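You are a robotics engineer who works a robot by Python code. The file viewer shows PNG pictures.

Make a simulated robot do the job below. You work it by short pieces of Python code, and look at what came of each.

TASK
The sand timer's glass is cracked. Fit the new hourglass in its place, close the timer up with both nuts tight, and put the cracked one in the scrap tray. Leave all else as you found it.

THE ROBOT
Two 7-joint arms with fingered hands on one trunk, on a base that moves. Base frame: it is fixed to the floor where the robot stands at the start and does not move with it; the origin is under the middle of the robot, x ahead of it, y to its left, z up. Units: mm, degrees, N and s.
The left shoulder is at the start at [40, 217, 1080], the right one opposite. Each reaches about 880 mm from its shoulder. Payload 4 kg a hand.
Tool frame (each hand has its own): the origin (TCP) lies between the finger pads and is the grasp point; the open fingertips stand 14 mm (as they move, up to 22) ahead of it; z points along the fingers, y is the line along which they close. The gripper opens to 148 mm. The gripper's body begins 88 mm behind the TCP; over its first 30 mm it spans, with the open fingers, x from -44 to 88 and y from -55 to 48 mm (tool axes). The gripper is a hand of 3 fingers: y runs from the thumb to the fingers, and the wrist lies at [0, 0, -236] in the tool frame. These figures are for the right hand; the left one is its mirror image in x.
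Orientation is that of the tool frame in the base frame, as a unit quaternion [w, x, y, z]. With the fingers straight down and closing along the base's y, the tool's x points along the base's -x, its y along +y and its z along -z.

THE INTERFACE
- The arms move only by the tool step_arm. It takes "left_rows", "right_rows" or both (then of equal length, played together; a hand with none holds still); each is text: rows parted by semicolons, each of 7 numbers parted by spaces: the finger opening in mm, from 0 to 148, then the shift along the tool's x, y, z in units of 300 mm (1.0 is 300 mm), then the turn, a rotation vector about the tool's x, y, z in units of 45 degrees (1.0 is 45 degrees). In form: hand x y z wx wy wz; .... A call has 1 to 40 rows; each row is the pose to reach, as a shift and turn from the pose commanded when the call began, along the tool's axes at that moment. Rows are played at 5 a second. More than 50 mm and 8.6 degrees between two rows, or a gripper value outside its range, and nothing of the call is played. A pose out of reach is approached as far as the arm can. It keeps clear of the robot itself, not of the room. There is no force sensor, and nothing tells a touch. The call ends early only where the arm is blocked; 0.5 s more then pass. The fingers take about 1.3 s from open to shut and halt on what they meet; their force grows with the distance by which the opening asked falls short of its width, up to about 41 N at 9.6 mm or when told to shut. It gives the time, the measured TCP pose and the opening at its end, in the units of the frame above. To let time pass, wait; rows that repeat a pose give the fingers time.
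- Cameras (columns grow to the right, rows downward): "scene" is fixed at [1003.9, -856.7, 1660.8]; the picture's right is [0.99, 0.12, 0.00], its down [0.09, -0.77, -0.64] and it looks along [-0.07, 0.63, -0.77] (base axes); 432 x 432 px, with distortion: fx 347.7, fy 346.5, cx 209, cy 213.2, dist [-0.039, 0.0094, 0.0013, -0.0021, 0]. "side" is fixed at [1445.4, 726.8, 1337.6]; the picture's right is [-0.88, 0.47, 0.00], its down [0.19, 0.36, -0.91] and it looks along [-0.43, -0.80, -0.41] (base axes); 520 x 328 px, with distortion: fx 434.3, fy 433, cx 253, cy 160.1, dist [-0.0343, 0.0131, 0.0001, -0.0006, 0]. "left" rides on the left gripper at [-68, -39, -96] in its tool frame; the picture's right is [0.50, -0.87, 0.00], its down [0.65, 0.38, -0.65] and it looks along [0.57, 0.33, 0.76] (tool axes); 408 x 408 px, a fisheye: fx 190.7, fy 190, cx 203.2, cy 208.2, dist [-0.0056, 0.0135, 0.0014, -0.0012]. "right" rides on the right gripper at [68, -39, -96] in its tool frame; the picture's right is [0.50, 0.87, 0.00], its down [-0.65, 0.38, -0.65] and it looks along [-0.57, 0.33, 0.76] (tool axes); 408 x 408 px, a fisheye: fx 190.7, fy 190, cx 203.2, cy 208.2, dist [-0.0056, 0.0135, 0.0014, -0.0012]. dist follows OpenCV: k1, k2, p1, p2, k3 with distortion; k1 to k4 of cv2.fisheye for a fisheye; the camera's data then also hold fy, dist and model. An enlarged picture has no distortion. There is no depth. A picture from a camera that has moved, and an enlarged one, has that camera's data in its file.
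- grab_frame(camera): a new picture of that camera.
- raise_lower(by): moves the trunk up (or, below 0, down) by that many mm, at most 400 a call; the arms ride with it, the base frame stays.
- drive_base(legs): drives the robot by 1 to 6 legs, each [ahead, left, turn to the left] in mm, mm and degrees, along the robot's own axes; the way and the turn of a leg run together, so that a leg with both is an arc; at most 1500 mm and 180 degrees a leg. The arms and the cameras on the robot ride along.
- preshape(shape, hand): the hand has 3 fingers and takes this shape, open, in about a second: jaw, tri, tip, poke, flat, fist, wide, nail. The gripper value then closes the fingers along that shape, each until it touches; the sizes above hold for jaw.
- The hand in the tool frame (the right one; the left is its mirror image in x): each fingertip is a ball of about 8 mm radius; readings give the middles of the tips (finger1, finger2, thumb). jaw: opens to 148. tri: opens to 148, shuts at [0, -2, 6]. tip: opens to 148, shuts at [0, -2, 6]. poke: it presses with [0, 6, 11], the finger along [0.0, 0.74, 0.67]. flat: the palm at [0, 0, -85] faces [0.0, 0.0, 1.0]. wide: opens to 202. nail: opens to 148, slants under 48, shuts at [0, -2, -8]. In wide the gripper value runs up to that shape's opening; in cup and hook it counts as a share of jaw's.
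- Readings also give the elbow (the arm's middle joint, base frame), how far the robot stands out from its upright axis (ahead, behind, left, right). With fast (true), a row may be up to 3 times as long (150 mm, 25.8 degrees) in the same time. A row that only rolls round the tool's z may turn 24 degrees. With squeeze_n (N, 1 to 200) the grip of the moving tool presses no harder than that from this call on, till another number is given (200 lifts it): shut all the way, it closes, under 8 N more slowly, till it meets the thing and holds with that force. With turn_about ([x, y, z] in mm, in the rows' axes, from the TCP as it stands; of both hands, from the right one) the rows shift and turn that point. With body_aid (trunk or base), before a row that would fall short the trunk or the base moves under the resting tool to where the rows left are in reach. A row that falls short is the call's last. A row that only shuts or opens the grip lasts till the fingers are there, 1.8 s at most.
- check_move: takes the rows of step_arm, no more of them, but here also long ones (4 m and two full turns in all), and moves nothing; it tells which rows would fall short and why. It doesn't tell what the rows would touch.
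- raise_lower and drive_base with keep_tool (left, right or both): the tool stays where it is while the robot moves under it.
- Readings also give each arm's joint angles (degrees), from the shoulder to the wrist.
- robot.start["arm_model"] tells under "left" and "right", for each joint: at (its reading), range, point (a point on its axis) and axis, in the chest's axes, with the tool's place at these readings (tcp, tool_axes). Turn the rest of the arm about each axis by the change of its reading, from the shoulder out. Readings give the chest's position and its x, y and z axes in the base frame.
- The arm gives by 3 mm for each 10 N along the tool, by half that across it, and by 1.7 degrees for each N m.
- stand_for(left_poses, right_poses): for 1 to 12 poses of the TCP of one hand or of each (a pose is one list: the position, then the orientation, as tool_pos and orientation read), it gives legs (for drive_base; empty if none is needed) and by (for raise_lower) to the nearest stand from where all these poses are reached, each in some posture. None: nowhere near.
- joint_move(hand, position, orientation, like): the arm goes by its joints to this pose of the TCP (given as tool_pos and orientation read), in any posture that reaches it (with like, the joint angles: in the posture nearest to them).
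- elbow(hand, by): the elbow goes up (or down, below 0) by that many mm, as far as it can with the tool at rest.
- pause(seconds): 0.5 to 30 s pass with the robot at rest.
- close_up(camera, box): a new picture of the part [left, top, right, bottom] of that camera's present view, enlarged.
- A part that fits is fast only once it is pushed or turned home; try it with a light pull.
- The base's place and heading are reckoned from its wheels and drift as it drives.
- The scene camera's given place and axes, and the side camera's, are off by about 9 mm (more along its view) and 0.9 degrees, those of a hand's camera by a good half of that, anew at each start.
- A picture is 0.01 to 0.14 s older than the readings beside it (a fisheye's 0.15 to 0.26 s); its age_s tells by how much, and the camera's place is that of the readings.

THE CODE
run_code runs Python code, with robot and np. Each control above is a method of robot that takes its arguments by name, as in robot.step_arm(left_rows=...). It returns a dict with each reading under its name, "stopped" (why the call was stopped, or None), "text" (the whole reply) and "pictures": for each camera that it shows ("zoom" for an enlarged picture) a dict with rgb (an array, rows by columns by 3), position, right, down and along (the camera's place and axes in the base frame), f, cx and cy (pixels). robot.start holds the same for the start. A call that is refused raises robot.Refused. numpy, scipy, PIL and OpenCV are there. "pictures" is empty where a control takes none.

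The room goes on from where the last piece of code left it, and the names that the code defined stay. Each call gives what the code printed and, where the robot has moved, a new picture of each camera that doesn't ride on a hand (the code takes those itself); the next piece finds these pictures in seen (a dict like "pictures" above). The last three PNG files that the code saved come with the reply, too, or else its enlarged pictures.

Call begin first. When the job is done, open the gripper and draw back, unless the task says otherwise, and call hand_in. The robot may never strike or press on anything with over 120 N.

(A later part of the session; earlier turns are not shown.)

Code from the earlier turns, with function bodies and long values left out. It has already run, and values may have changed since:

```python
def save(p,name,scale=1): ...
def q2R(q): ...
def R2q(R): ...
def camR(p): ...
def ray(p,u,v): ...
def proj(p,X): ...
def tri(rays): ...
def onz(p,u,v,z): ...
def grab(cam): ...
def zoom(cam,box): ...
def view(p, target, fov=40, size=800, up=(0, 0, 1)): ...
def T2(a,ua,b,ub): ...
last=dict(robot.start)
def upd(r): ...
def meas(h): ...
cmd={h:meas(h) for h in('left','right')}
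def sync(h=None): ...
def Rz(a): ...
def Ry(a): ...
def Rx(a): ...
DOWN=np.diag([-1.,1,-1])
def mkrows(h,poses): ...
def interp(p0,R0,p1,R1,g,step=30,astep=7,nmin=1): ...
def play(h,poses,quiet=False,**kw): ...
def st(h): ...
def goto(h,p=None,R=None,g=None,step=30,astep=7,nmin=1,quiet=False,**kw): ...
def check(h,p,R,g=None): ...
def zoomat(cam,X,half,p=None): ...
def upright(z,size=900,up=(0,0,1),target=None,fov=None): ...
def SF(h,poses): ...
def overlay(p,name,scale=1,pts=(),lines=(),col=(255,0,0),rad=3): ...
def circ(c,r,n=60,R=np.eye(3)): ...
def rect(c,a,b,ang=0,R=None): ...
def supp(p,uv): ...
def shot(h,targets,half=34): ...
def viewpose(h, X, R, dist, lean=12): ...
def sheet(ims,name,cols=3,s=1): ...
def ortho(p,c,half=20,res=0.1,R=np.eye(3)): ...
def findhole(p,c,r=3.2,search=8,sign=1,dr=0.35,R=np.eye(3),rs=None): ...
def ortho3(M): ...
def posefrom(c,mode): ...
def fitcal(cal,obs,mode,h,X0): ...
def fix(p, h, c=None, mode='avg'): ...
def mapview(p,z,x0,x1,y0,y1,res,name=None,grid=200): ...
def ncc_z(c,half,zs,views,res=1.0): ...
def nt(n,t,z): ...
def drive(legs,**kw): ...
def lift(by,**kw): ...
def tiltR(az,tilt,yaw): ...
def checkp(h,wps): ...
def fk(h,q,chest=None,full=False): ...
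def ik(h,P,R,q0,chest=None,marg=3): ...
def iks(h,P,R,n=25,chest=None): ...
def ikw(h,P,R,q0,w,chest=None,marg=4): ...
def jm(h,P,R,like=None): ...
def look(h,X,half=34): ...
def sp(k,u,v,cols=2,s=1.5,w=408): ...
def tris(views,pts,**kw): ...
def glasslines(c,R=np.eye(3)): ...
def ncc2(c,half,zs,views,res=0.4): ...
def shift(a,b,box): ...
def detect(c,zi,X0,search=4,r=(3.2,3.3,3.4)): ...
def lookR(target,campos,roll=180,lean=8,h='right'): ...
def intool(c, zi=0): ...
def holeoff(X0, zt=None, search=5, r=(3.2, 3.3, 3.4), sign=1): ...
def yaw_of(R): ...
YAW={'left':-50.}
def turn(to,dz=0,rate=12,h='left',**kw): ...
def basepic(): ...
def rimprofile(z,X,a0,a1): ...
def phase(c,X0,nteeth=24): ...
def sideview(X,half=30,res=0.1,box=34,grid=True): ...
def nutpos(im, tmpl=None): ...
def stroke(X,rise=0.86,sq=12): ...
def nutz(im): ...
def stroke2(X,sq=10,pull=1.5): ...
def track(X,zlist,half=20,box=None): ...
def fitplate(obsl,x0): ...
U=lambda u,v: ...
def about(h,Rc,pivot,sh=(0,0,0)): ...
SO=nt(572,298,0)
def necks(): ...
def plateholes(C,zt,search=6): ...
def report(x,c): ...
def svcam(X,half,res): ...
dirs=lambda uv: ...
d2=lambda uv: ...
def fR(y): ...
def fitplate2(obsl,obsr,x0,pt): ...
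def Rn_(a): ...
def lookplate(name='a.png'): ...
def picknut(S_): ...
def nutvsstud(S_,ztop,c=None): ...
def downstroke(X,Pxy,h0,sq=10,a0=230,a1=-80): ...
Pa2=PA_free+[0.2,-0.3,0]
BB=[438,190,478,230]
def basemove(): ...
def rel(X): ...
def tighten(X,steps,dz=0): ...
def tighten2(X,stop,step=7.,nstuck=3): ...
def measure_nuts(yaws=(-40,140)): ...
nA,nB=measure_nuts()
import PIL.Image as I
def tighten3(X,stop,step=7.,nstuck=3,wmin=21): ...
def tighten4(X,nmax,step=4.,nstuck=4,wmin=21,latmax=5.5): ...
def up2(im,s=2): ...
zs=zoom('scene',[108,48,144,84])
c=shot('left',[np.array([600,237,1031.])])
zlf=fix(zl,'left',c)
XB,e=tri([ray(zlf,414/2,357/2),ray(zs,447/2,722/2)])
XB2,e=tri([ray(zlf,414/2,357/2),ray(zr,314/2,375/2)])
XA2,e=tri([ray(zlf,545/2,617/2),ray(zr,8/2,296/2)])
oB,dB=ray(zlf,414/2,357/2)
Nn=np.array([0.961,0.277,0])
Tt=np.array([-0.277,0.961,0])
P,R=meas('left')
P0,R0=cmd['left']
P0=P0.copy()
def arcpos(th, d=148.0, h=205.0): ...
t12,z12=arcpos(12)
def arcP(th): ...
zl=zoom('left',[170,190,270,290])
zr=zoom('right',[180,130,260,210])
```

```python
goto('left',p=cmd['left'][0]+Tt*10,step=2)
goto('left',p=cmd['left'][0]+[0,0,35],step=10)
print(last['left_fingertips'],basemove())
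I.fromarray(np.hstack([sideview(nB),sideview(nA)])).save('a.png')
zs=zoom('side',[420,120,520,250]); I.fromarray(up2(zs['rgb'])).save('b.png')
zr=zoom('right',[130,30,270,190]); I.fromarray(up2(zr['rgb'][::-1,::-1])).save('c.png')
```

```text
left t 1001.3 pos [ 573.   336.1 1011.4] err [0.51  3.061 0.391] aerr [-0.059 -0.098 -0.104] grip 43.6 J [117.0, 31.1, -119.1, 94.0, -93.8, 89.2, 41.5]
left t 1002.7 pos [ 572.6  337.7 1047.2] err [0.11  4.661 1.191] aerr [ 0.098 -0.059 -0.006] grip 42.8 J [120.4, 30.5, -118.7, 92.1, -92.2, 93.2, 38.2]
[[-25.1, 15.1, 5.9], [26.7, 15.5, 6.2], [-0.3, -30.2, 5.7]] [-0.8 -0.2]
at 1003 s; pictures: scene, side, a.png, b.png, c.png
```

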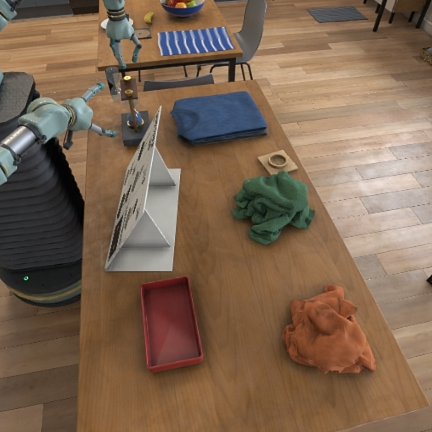

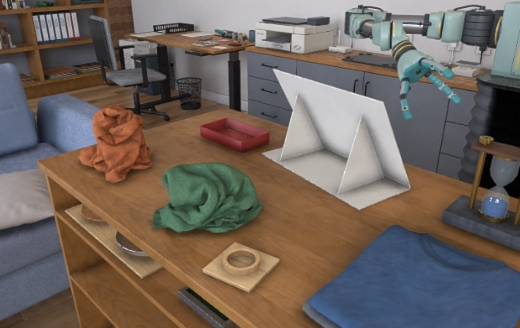

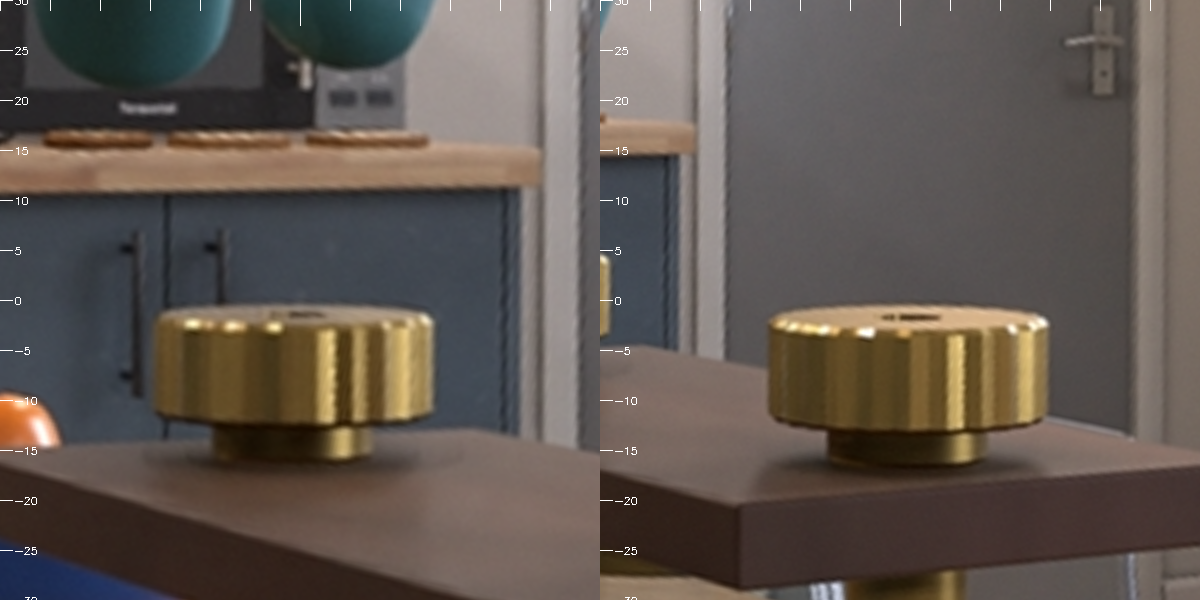

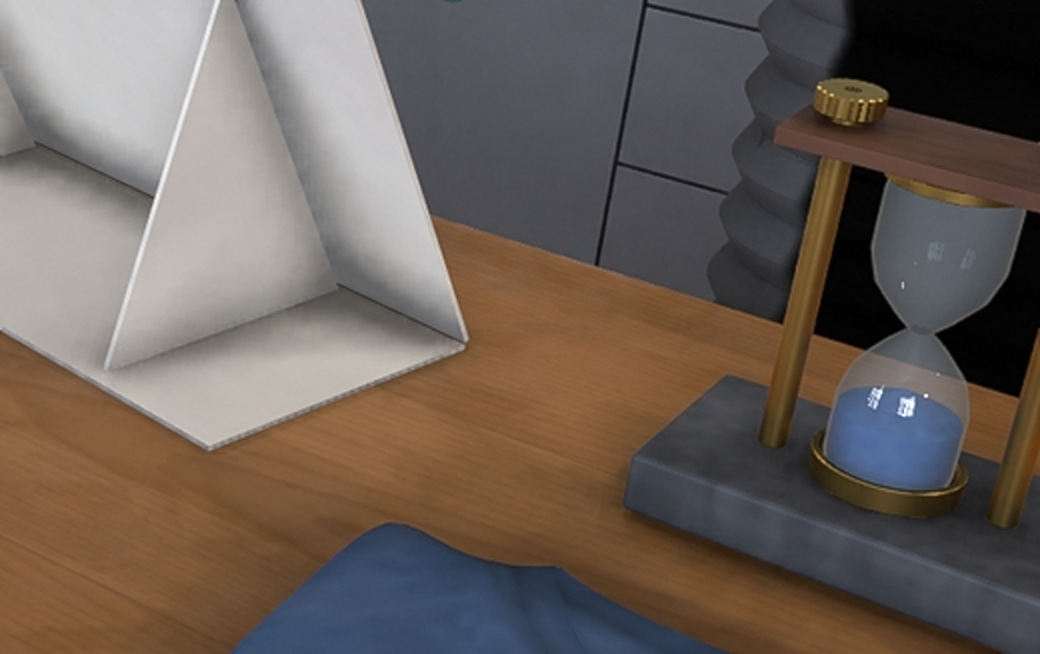

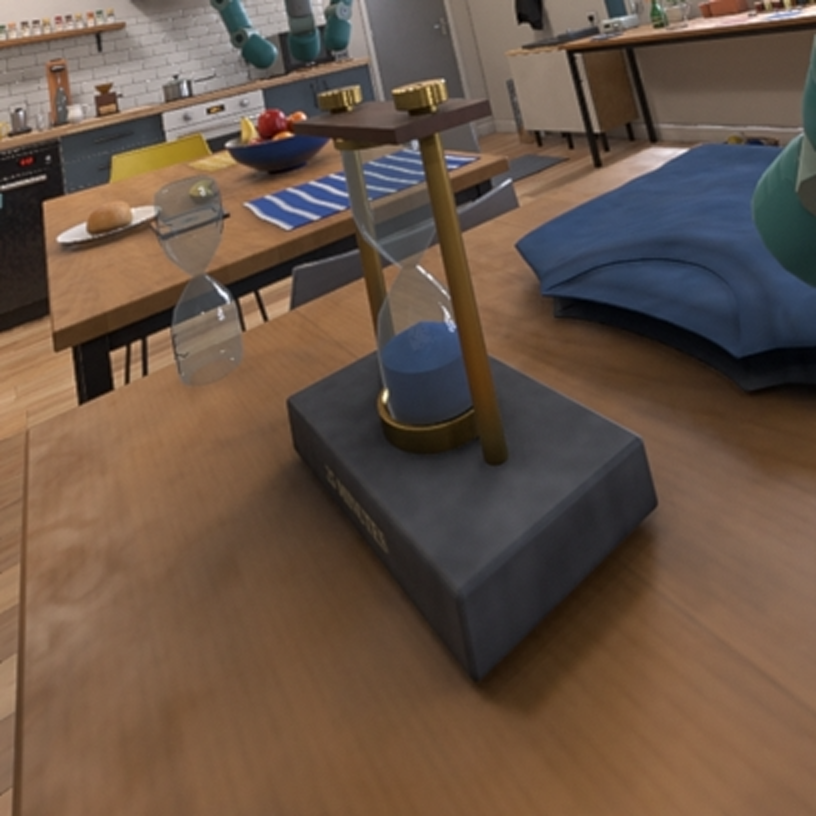

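```python
Pa3=np.array([Pa2[0]+4.2,Pa2[1]+2.2,1030.]); print(Pa3)
goto('left',p=[Pa3[0],Pa3[1],1046],step=20)
turn(150,rate=12,quiet=True)
goto('left',p=Pa3,step=8)
o,sc,im,c=holeoff(nA,search=7); print(o,sc)
I.fromarray(c['z'][0]['rgb']).save('a.png')
```

```text
[ 613.703  188.134 1030.   ]
left t 1004.7 pos [ 614.7  189.5 1047.3] err [0.997 1.366 1.3  ] aerr [ 0.    -0.     0.151] grip 42.8 J [116.2, 11.0, -112.6, 80.9, -89.8, 94.0, 47.6]
left t 1006.9 pos [ 614.2  189.8 1031.4] err [0.497 1.666 1.4  ] aerr [ 0.059  0.221 -0.018] grip 42.8 J [115.5, 10.8, -114.2, 81.9, -89.0, 91.3, 81.0]
[-0.773 -3.03   0.   ] 0.4805136252825847
at 1007 s; pictures: scene, side, a.png
```

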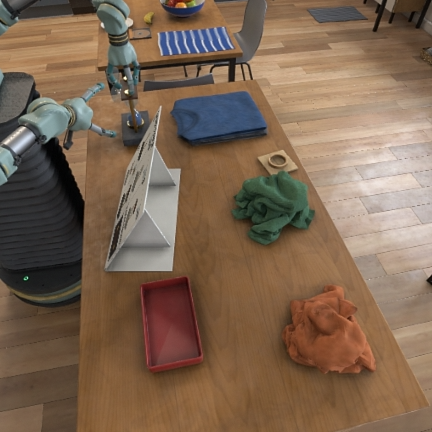

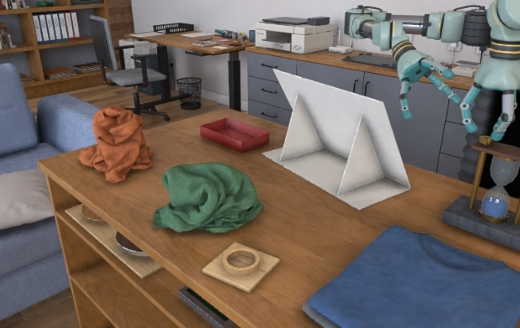

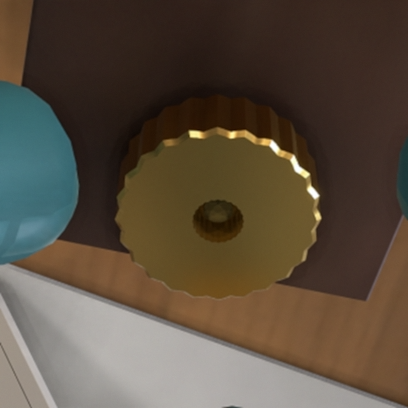

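```python
goto('left',p=[Pa3[0]-0.7,Pa3[1]-2.5,1007.8],step=5)
o,sc,im,c=holeoff(nA,search=6); print(o,sc)
if np.linalg.norm(o)>0.8 and sc>0.3:
    goto('left',p=cmd['left'][0]+o*0.9)
    o,sc,im,c=holeoff(nA,search=6); print(o,sc)
I.fromarray(c['z'][0]['rgb']).save('a.png'); I.fromarray(sideview(nA)).save('b.png'); print(basemove())
```

```text
left t 1008.8 pos [ 612.8  188.6 1007.8] err [-0.203  2.966  0.   ] aerr [ 0.059  0.221 -0.018] grip 42.8 J [113.4, 10.7, -114.5, 83.0, -90.1, 89.0, 83.4]
[-0.406 -0.219  0.   ] 0.47107562375619627
[-1.5 -0.5]
at 1009 s; pictures: scene, side, a.png, b.png
```

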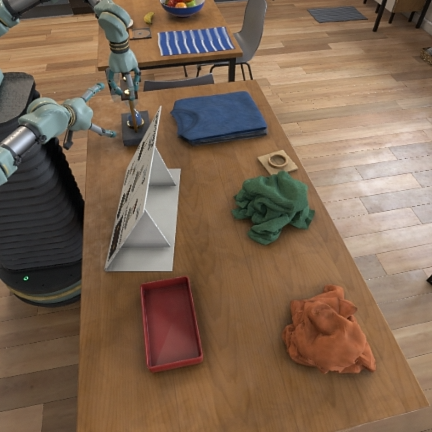

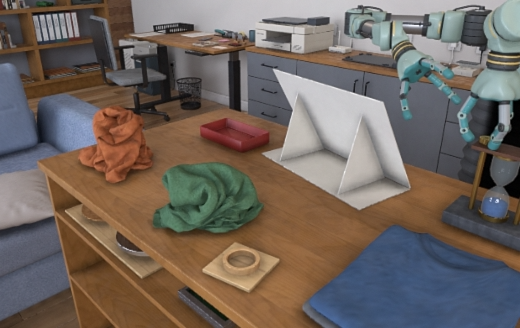

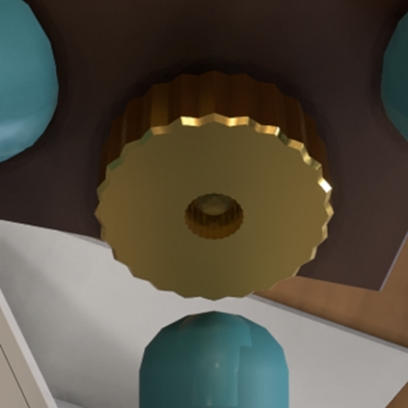

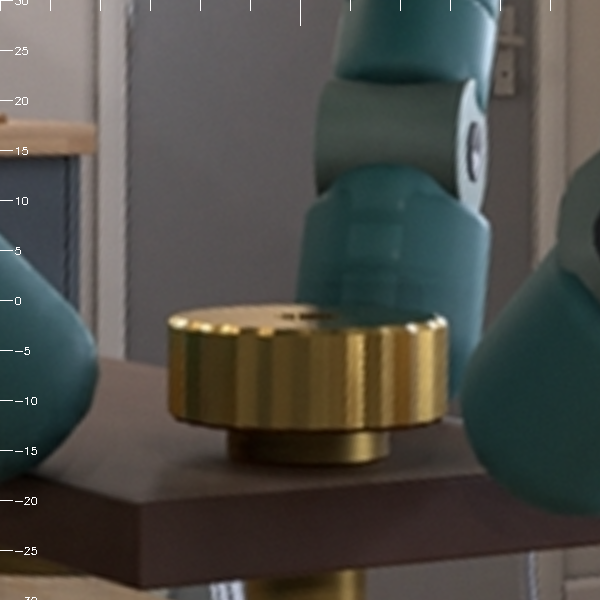

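```python
bref=zoom('side',BB)
goto('left',g=0,squeeze_n=16)
print(last['left_fingertips'])
def tighten5(X,nmax,step=3.5,lagmax=13.5,wmin=19,lag0=0):
    p0=rel(X); tot=0; y0=YAW['left']; f0=np.array(last['left_fingertips'])
    for i in range(nmax):
        y=YAW['left']-step; turn(y,rate=1.8,quiet=True); p=rel(X); bm=basemove()
        moved=((p0[0]-p[0])+5)%15-5; tot+=moved; f=np.array(last['left_fingertips']); lag=lag0+y0-y-tot
        print(round(y,1),'nut %.1f tot %.1f lag %.1f'%(moved,tot,lag),'q %.2f'%p[2],'base',bm,'w',last['left_grip_width'],'yawlag %.1f'%((yaw_of(meas('left')[1])-y+180)%360-180),'tips',(f-f0).round(1).tolist()); p0=p
        if bm is not None and np.linalg.norm(bm)>1.5: return 'moves',lag
        if last['left_grip_width']<wmin: return 'narrow',lag
        if np.abs(f-f0).max()>5.5: return 'shift',lag
        if lag>=lagmax: return 'lag',lag
    return 'n',lag
r=tighten5(nA,10); print(r)
c=shot('left',[nA]); 
I.fromarray(c['z'][0]['rgb']).save('a.png')
I.fromarray(sideview(nA)).save('b.png')
```

```text
left t 1010.2 pos [ 612.9  188.6 1008.3] err [-0.103  2.966  0.5  ] aerr [ 0.17   0.192 -0.018] grip 21.5 J [113.4, 10.6, -114.5, 83.0, -90.2, 88.9, 83.4]
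[[-18.1, 10.1, 5.9], [16.8, 10.5, 6.7], [0.2, -19.6, 7.1]]
146.5 nut -0.0 tot -0.0 lag 3.5 q 0.10 base [-0. -0.] w 22.6 yawlag 0.1 tips [[0.9, 0.7, 0.3], [0.6, 0.3, 1.4], [0.6, -0.2, 0.5]]
143.0 nut 0.3 tot 0.2 lag 6.8 q 0.11 base [ 0. -0.] w 22.8 yawlag 0.3 tips [[1.6, 1.5, -0.1], [1.2, -0.4, 1.1], [-0.1, 0.8, 0.4]]
139.5 nut 1.1 tot 1.3 lag 9.2 q 0.13 base [ 0. -0.] w 22.8 yawlag 0.6 tips [[1.6, 1.5, -0.1], [2.0, -1.0, 1.7], [-0.1, 0.8, 0.4]]
136.0 nut -0.3 tot 1.0 lag 13.0 q 0.15 base [-0. -0.] w 22.5 yawlag 0.6 tips [[1.6, 1.5, -0.1], [0.2, 0.1, 1.3], [-0.1, 0.8, 0.4]]
132.5 nut -0.5 tot 0.5 lag 17.0 q 0.14 base [-0. -0.] w 22.4 yawlag 0.6 tips [[1.6, 1.5, -0.1], [-0.9, 0.9, 1.6], [-0.3, 0.0, -0.2]]
('lag', np.float64(17.03145646668637))
at 1019 s; pictures: scene, side, a.png, b.png
```

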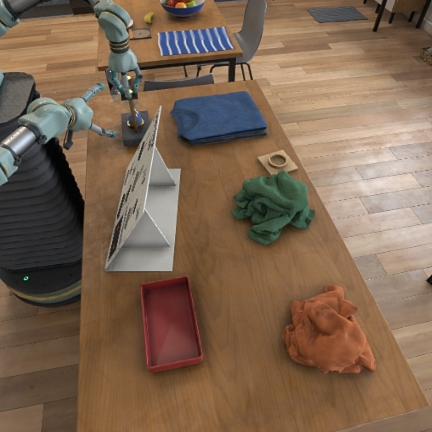

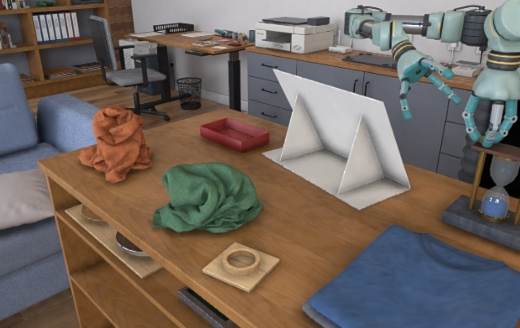

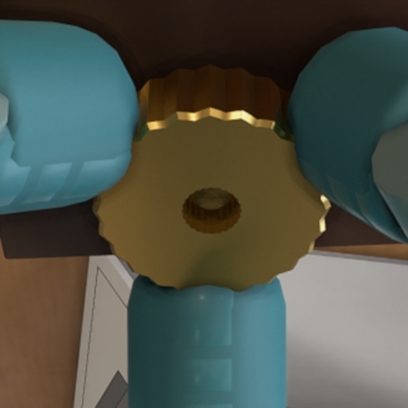

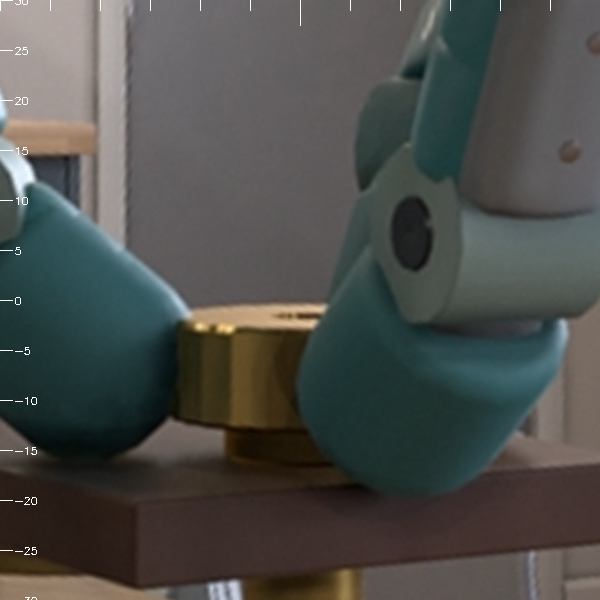

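```python
goto('left',g=44,squeeze_n=8)
print(last['left_fingertips'],basemove())
```

```text
left t 1021.1 pos [ 613.7  187.9 1008.5] err [0.697 2.266 0.7  ] aerr [-0.046 -0.105  0.215] grip 43.4 J [113.4, 10.7, -114.3, 83.0, -90.2, 88.9, 66.1]
[[-25.6, 15.5, 6.0], [25.9, 14.7, 5.9], [0.2, -30.1, 6.4]] [-0. -0.]
at 1021 s; pictures: scene, side, 1834_zoom.png
```

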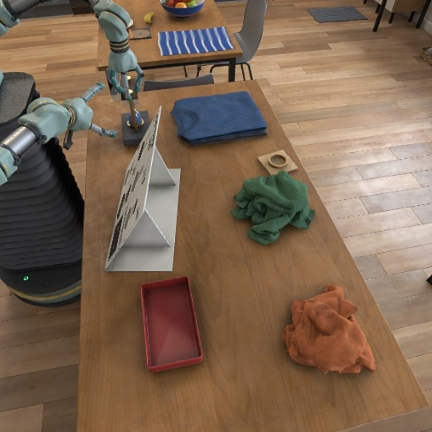

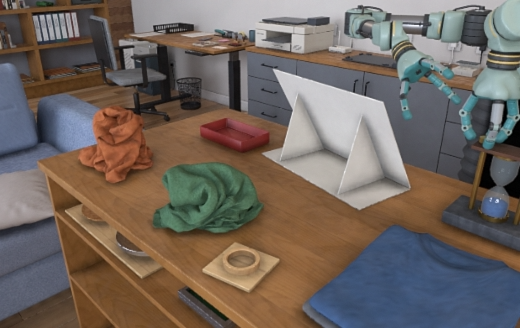

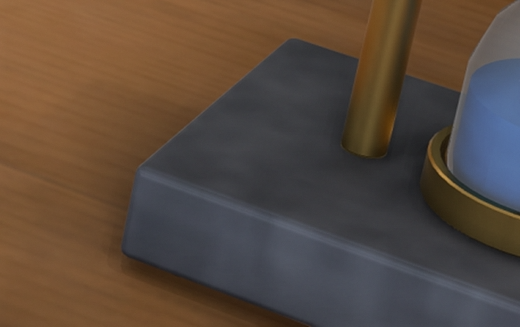

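```python
goto('left',p=cmd['left'][0]+[0,0,45],step=10)
turn(104.5,rate=12,quiet=True)
print(SO)
goto('left',p=[SO[0],SO[1],1053],g=78,step=25)
goto('left',p=[SO[0],SO[1],990],step=20)
Xn=np.array([SO[0],SO[1],875.5])
o,sc,im,c=holeoff(Xn,search=7,r=(4.3,4.4,4.5)); print(o,sc)
I.fromarray(np.hstack([c['full']['rgb'],c['z'][0]['rgb']])).save('a.png'); I.fromarray(up2(im)).save('b.png')
```

```text
left t 1022.7 pos [ 613.7  188.2 1055.1] err [0.697 2.566 2.3  ] aerr [-0.046 -0.105  0.215] grip 43.4 J [117.6, 10.5, -113.4, 80.6, -88.0, 93.9, 61.8]
[466.926 444.936   0.   ]
left t 1027.2 pos [ 467.3  447.9 1054.7] err [0.374 2.964 1.7  ] aerr [-0.091  0.07  -0.119] grip 77.3 J [131.3, 52.5, -126.4, 108.0, -97.6, 97.9, 16.4]
left t 1028.6 pos [466.  448.5 991.1] err [-0.926  3.564  1.1  ] aerr [-0.091  0.07  -0.119] grip 77.3 J [123.4, 54.1, -126.6, 111.1, -101.7, 90.2, 22.6]
[1.113 0.732 0.   ] 0.07696374459046472
at 1029 s; pictures: scene, side, a.png, b.png
```

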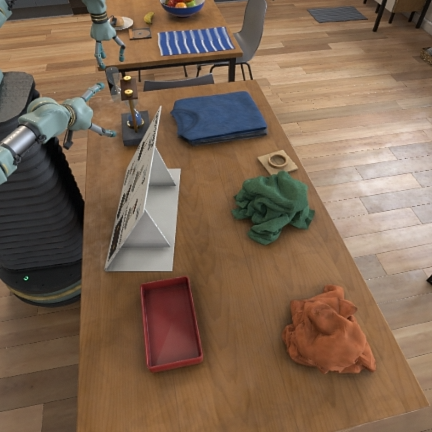

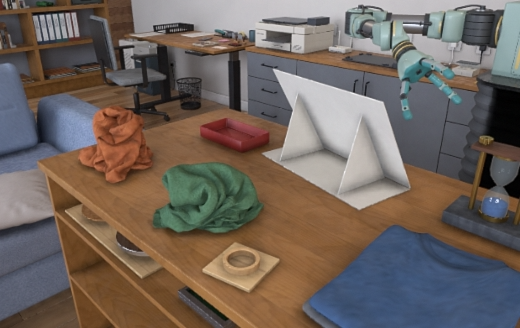

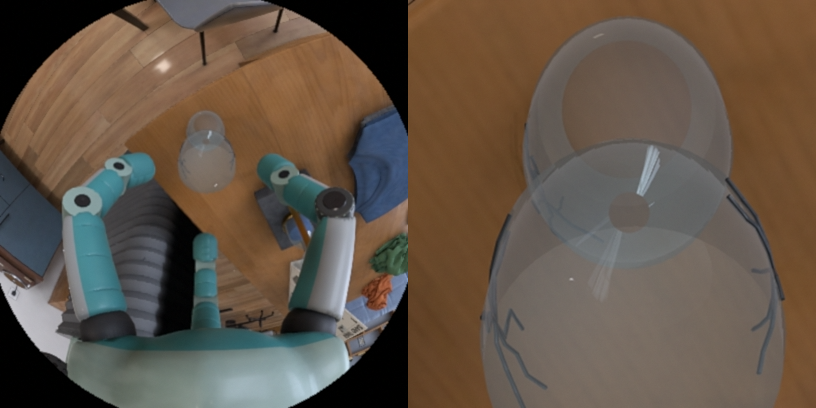

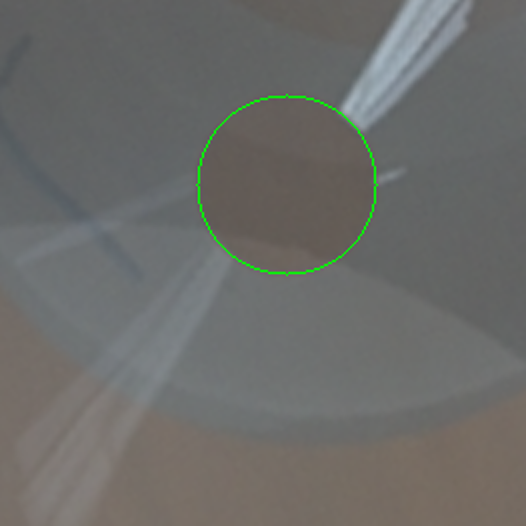

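```python
Pg=cmd['left'][0]+o; 
goto('left',p=[Pg[0],Pg[1],965],step=10,quiet=True)
goto('left',p=[Pg[0],Pg[1],929.5],step=7)
o2,sc,im,c=holeoff(Xn,search=7,r=(4.3,4.4,4.5)); print(o2,sc)
I.fromarray(np.hstack([c['full']['rgb'],c['z'][0]['rgb']])).save('a.png'); I.fromarray(up2(im)).save('b.png')
```

```text
left t 1031.9 pos [469.9 447.7 928.9] err [ 1.861  2.031 -0.6  ] aerr [ 0.07   0.091 -0.119] grip 77.3 J [115.0, 54.0, -126.7, 111.3, -105.8, 83.1, 27.6]
[-0.858  1.303  0.   ] 0.0695335793808311
at 1032 s; pictures: scene, side, a.png, b.png
```

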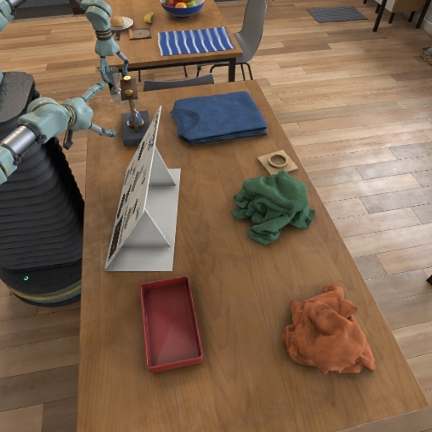

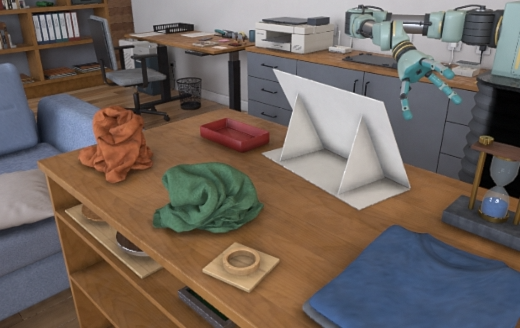

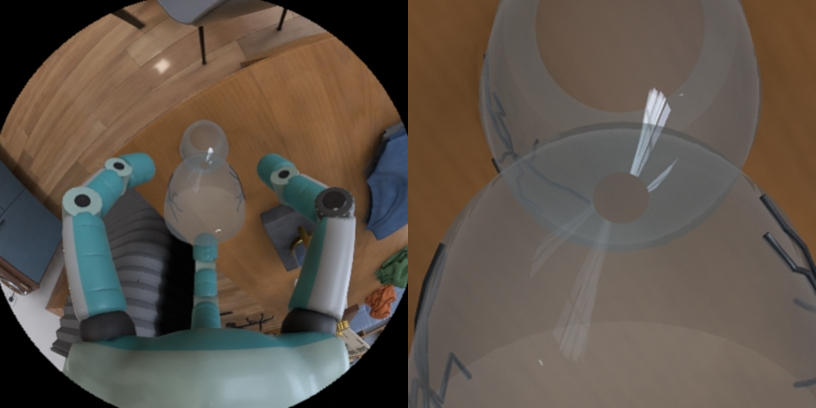

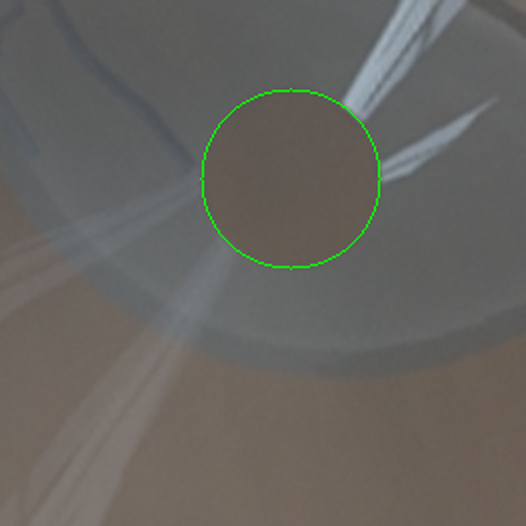

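```python
goto('left',p=cmd['left'][0]+o2*0.7,g=62,quiet=True)
goto('left',g=0,squeeze_n=8)
print(last['left_fingertips'])
goto('left',p=cmd['left'][0]+[0,0,25],step=6)
P,R=meas('left')
o3,sc,im,c=holeoff(P+[0,0,-54.5],search=7,r=(4.3,4.4,4.5)); print(o3,sc)
I.fromarray(np.hstack([c['full']['rgb'],c['z'][0]['rgb']])).save('a.png')
zr=zoom('right',[180,60,280,160]); I.fromarray(up2(zr['rgb'][::-1,::-1])).save('b.png')
```

```text
left t 1034.4 pos [467.7 449.6 930. ] err [0.261 3.019 0.5  ] aerr [-0.091  0.07  -0.119] grip 46.8 J [115.0, 54.2, -126.8, 111.5, -105.9, 83.1, 27.6]
[[-27.2, 15.7, 5.1], [27.3, 16.0, 5.8], [0.1, -31.0, 6.2]]
left t 1035.9 pos [468.  449.4 953.7] err [ 0.561  2.819 -0.8  ] aerr [-0.091  0.07  -0.119] grip 47.3 J [118.1, 54.4, -126.2, 111.4, -104.5, 86.4, 25.4]
[5.048 6.439 0.   ] 0.06676150961067623
at 1036 s; pictures: scene, side, a.png, b.png
```

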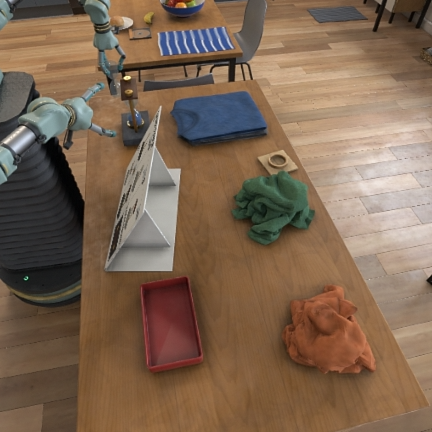

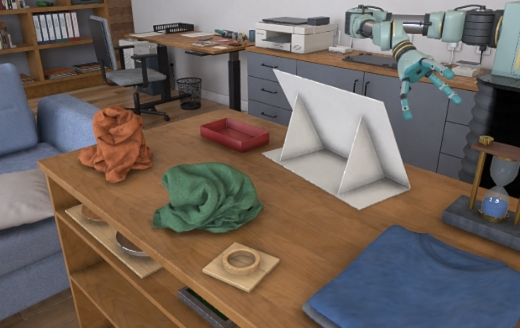

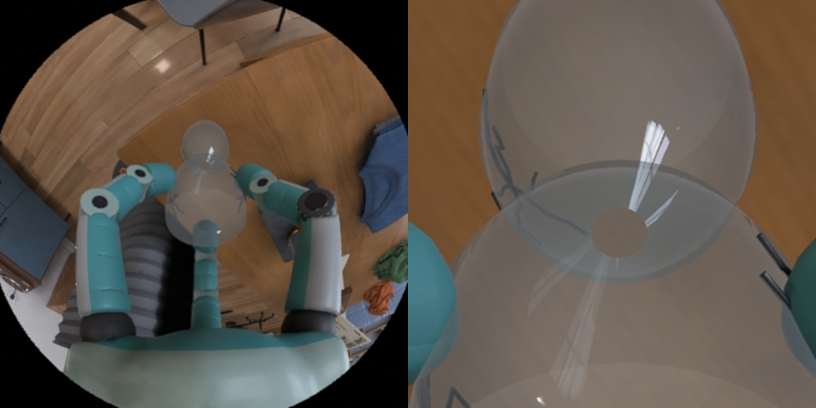

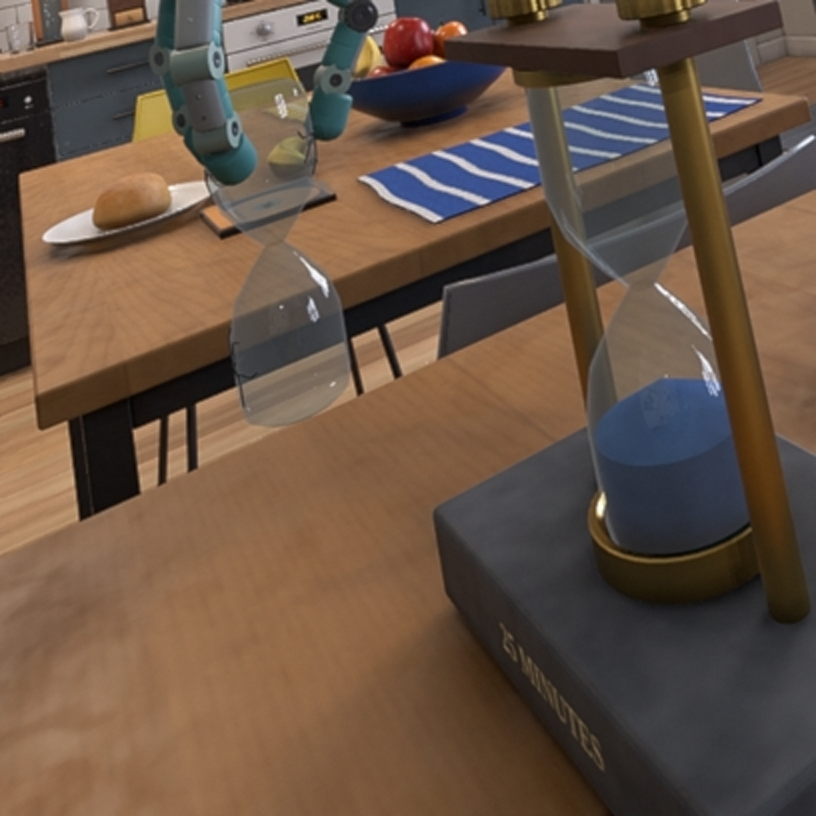

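```python
goto('left',p=cmd['left'][0]+[0,0,70],step=15)
lift(150)
P,R=cmd['right']
P1=P-Tt*170-Nn*20
r=checkp('right',[(P1,R)])
zs=zoom('side',[0,0,330,208]); I.fromarray(up2(zs['rgb'])).save('a.png')
l=grab('left'); r_=grab('right')
I.fromarray(np.hstack([up2(l['rgb']),up2(r_['rgb'])])).save('b.png')
```

```text
left t 1037.9 pos [ 468.1  449.5 1026.8] err [0.661 2.919 2.3  ] aerr [-0.091  0.07  -0.119] grip 47.1 J [126.6, 53.8, -124.5, 109.2, -100.6, 96.0, 18.6]
chest [112.1, 35.9, 1323.3]
3 every row is in reach
at 1040 s; pictures: scene, side, a.png, b.png
```

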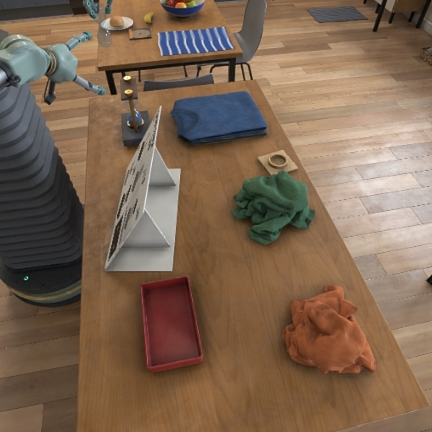

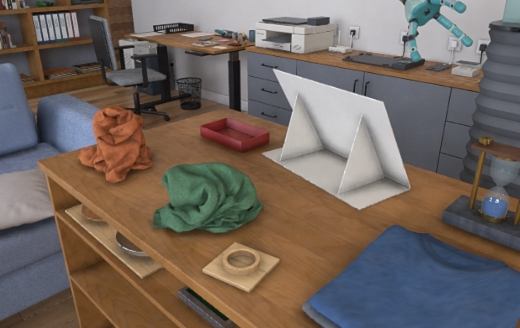

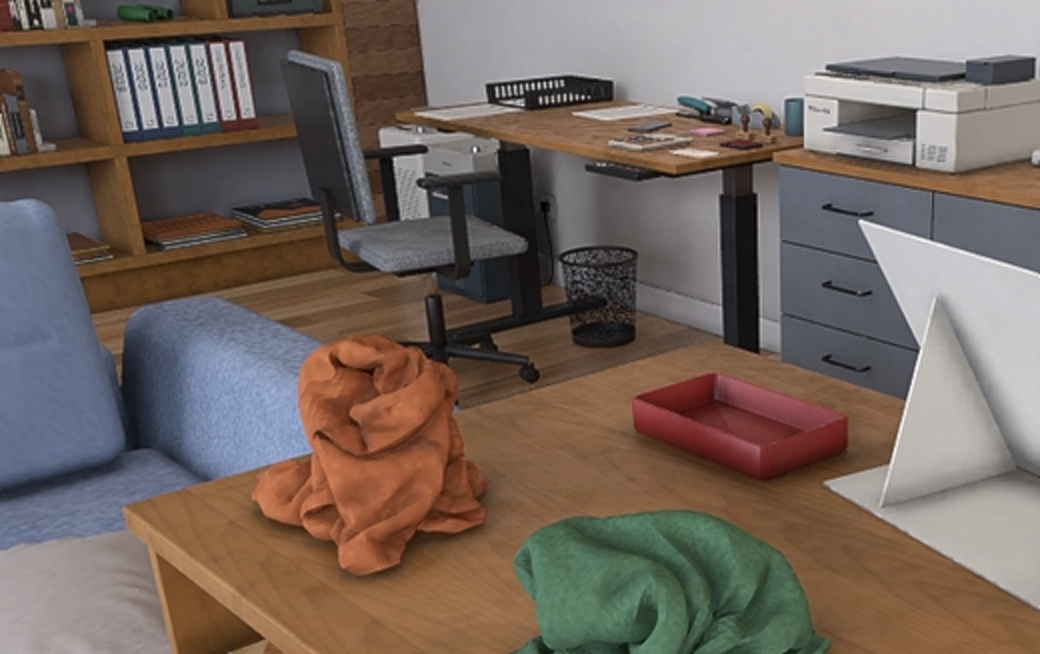

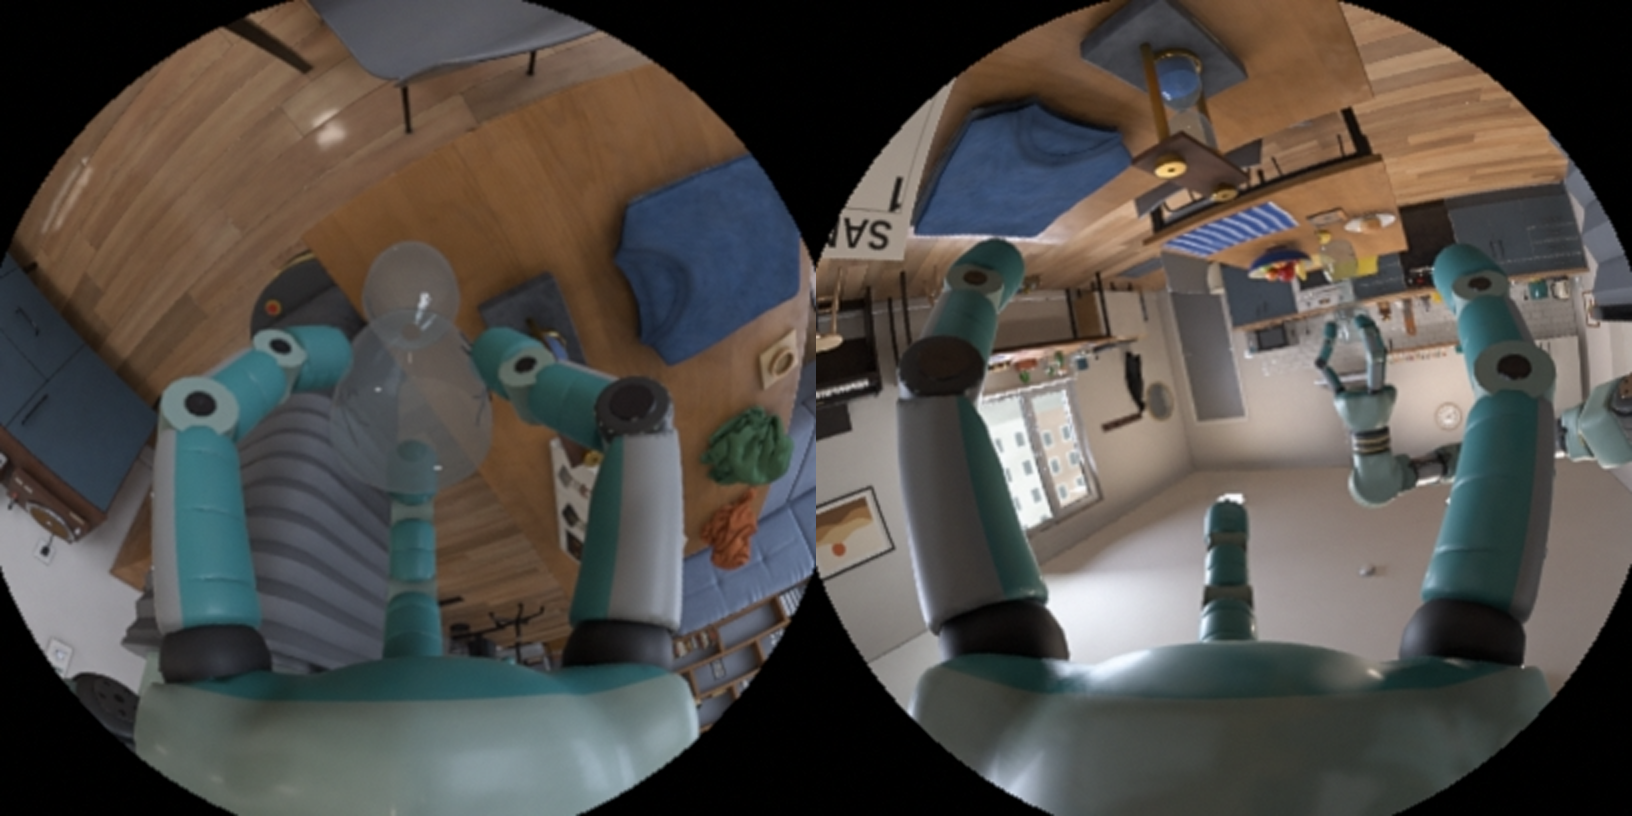

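```python
goto('right',p=P1,step=25)
st('left')
h=np.radians(last['robot x, y, heading'][2]); fw=np.array([np.cos(h),np.sin(h),0]); lf=np.array([-np.sin(h),np.cos(h),0])
d=-Tt*350
drive([[float(d@fw),float(d@lf),0]])
st('left')
l=grab('left'); I.fromarray(up2(l['rgb'])).save('a.png')
```

```text
right t 1042.4 pos [ 584.9 -166.4 1194.5] err [-0.47 -0.69  2.2 ] aerr [ 0.212 -0.179 -0.042] grip 146.6 J [82.7, 89.6, -83.7, 113.1, -56.8, 62.0, 53.1]
left t 1042.4 pos [ 467.7  448.  1175.2] err [-0.3 -1.8  0.6] aerr [ 0.161  0.02  -0.   ] grip 47.1 J [126.6, 53.9, -124.1, 109.2, -100.8, 96.5, 18.4]
base [204.4, -313.4, 14.2] n,t 109.47284676484703 -357.791302047996 out [522.0, 276.0, 574.0, 647.0]
left t 1045.4 pos [ 567.9  100.2 1178.3] err [0. 0. 0.] aerr [0. 0. 0.] grip 46.8 J [126.6, 53.9, -124.1, 109.2, -100.8, 96.5, 18.4]
at 1045 s; pictures: scene, side, a.png
```

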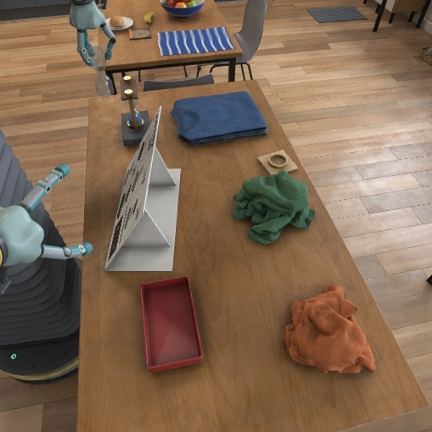

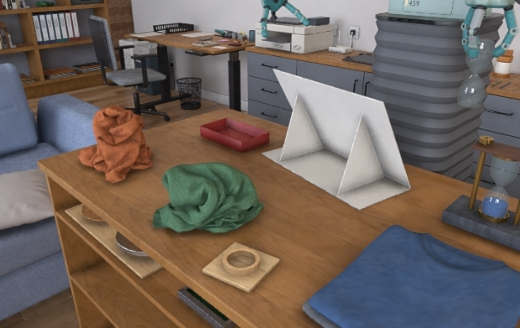

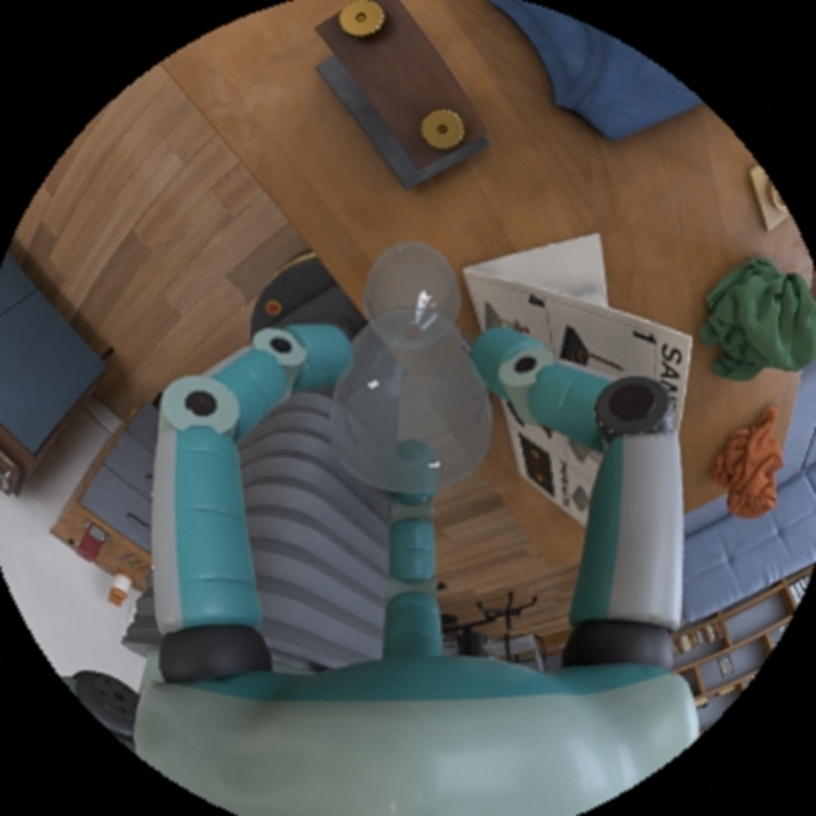

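```python
s=grab('side')
for uv in [(62,100),(40,103),(100,115)]:
    for z in (600,700):
        o_,d_=ray(s,*uv); X=o_+d_*(z-o_[2])/d_[2]; print(uv,z,X.round(),round(X@Nn),round(X@Tt))
d=-Tt*400
drive([[float(d@fw),float(d@lf),0]])
st('left')
l=grab('left'); r_=grab('right'); I.fromarray(np.hstack([up2(l['rgb']),up2(r_['rgb'])])).save('a.png')
```

```text
(62, 100) 600 [ 1276. -2028.   600.] 664 -2302
(62, 100) 700 [ 1299. -1654.   700.] 790 -1950
(40, 103) 600 [ 1398. -2025.   600.] 783 -2333
(40, 103) 700 [ 1404. -1651.   700.] 892 -1976
(100, 115) 600 [ 1126. -1623.   600.] 633 -1871
(100, 115) 700 [ 1169. -1304.   700.] 763 -1577
base [324.0, -697.5, 14.6] n,t 117.86547526865193 -759.9934076948923 out [521.0, 276.0, 579.0, 643.0]
left t 1048.3 pos [ 677.6 -280.7 1175.5] err [0. 0. 0.] aerr [0. 0. 0.] grip 46.8 J [126.6, 54.1, -124.2, 109.2, -100.8, 96.5, 18.3]
at 1048 s; pictures: scene, side, a.png
```

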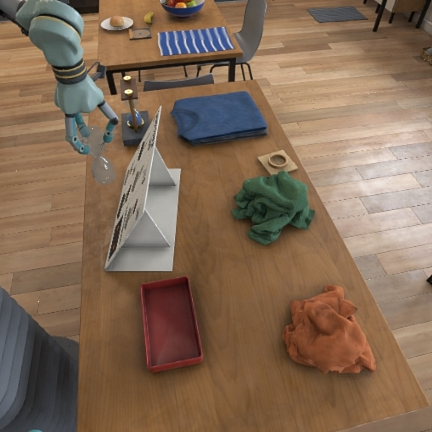

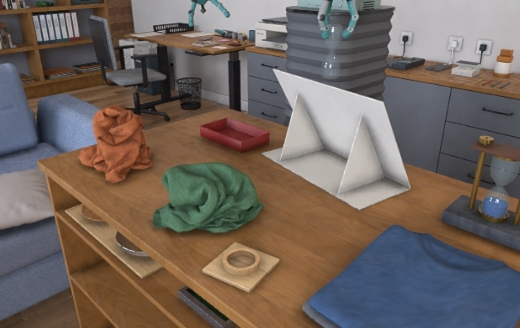

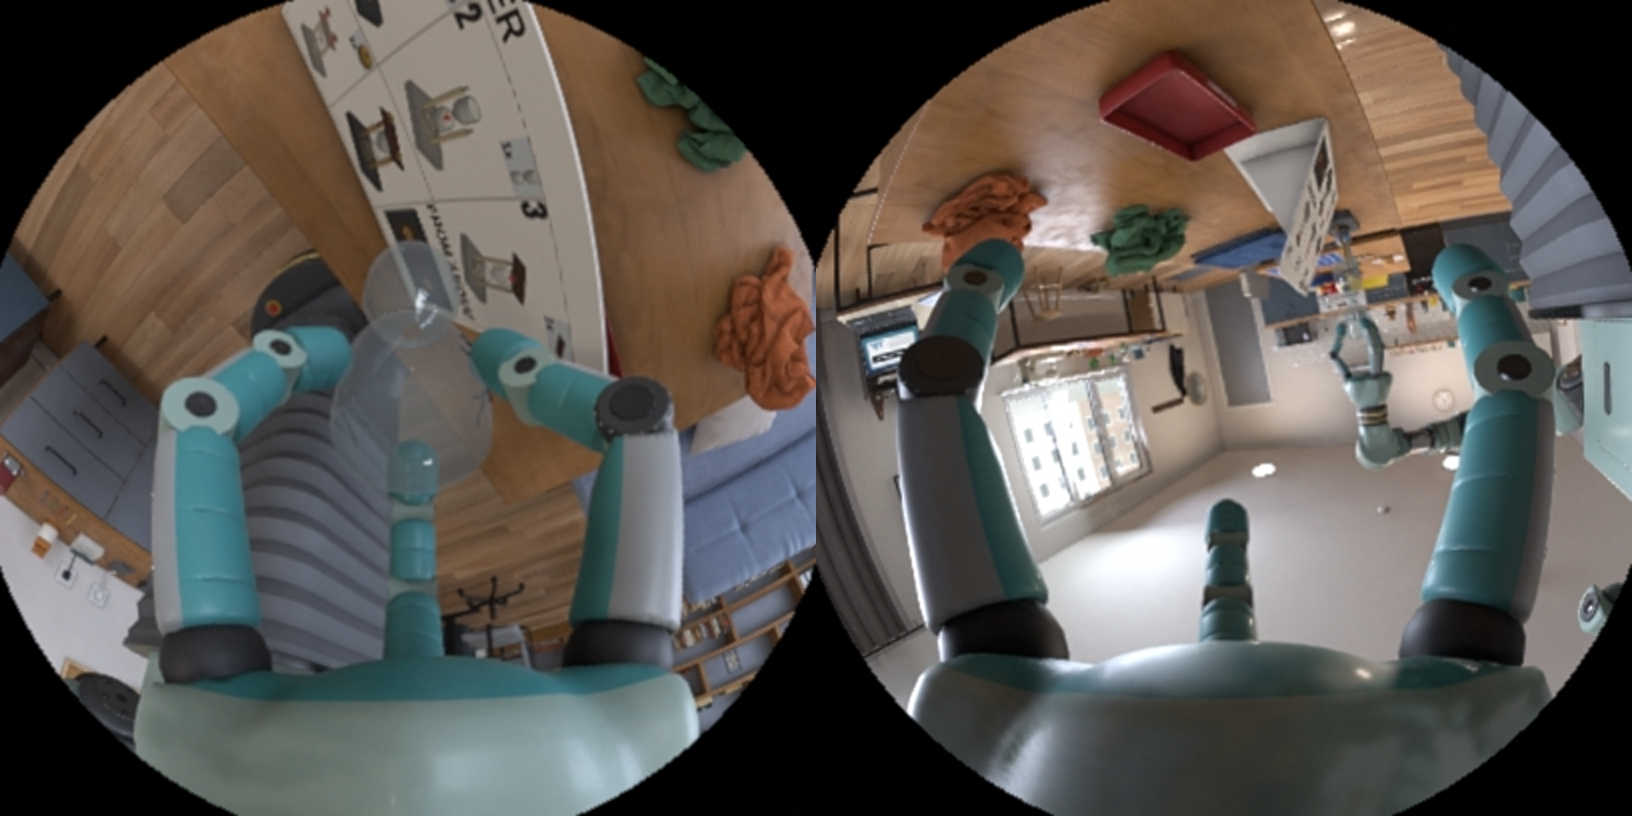

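```python
Rl=Rz(104.8)@DOWN; YAW['left']=104.8
W1=nt(575,-738,1175); W2=nt(682,-738,1175); W3=nt(682,-738,1085)
checkp('left',[(W1,Rl),(W2,Rl),(W3,Rl)])
goto('left',p=W1,R=Rl,step=22)
goto('left',p=W2,step=18)
c=shot('left',[nt(682,-738,830)]); lf_=fix(c['full'],'left',c)
I.fromarray(up2(c['full']['rgb'])).save('a.png')
```

```text
9 every row is in reach
left t 1051.6 pos [ 757.9 -553.6 1175.7] err [ 0.794 -4.001  0.7  ] aerr [0.049 0.252 0.154] grip 47.3 J [115.6, 16.9, -108.2, 100.7, -94.3, 91.0, 50.4]
left t 1053.4 pos [ 861.6 -521.6 1177.3] err [ 1.69  -1.674  2.3  ] aerr [0.07  0.091 0.154] grip 47.3 J [112.0, 9.9, -112.6, 72.1, -92.5, 96.0, 26.8]
at 1054 s; pictures: scene, side, a.png
```

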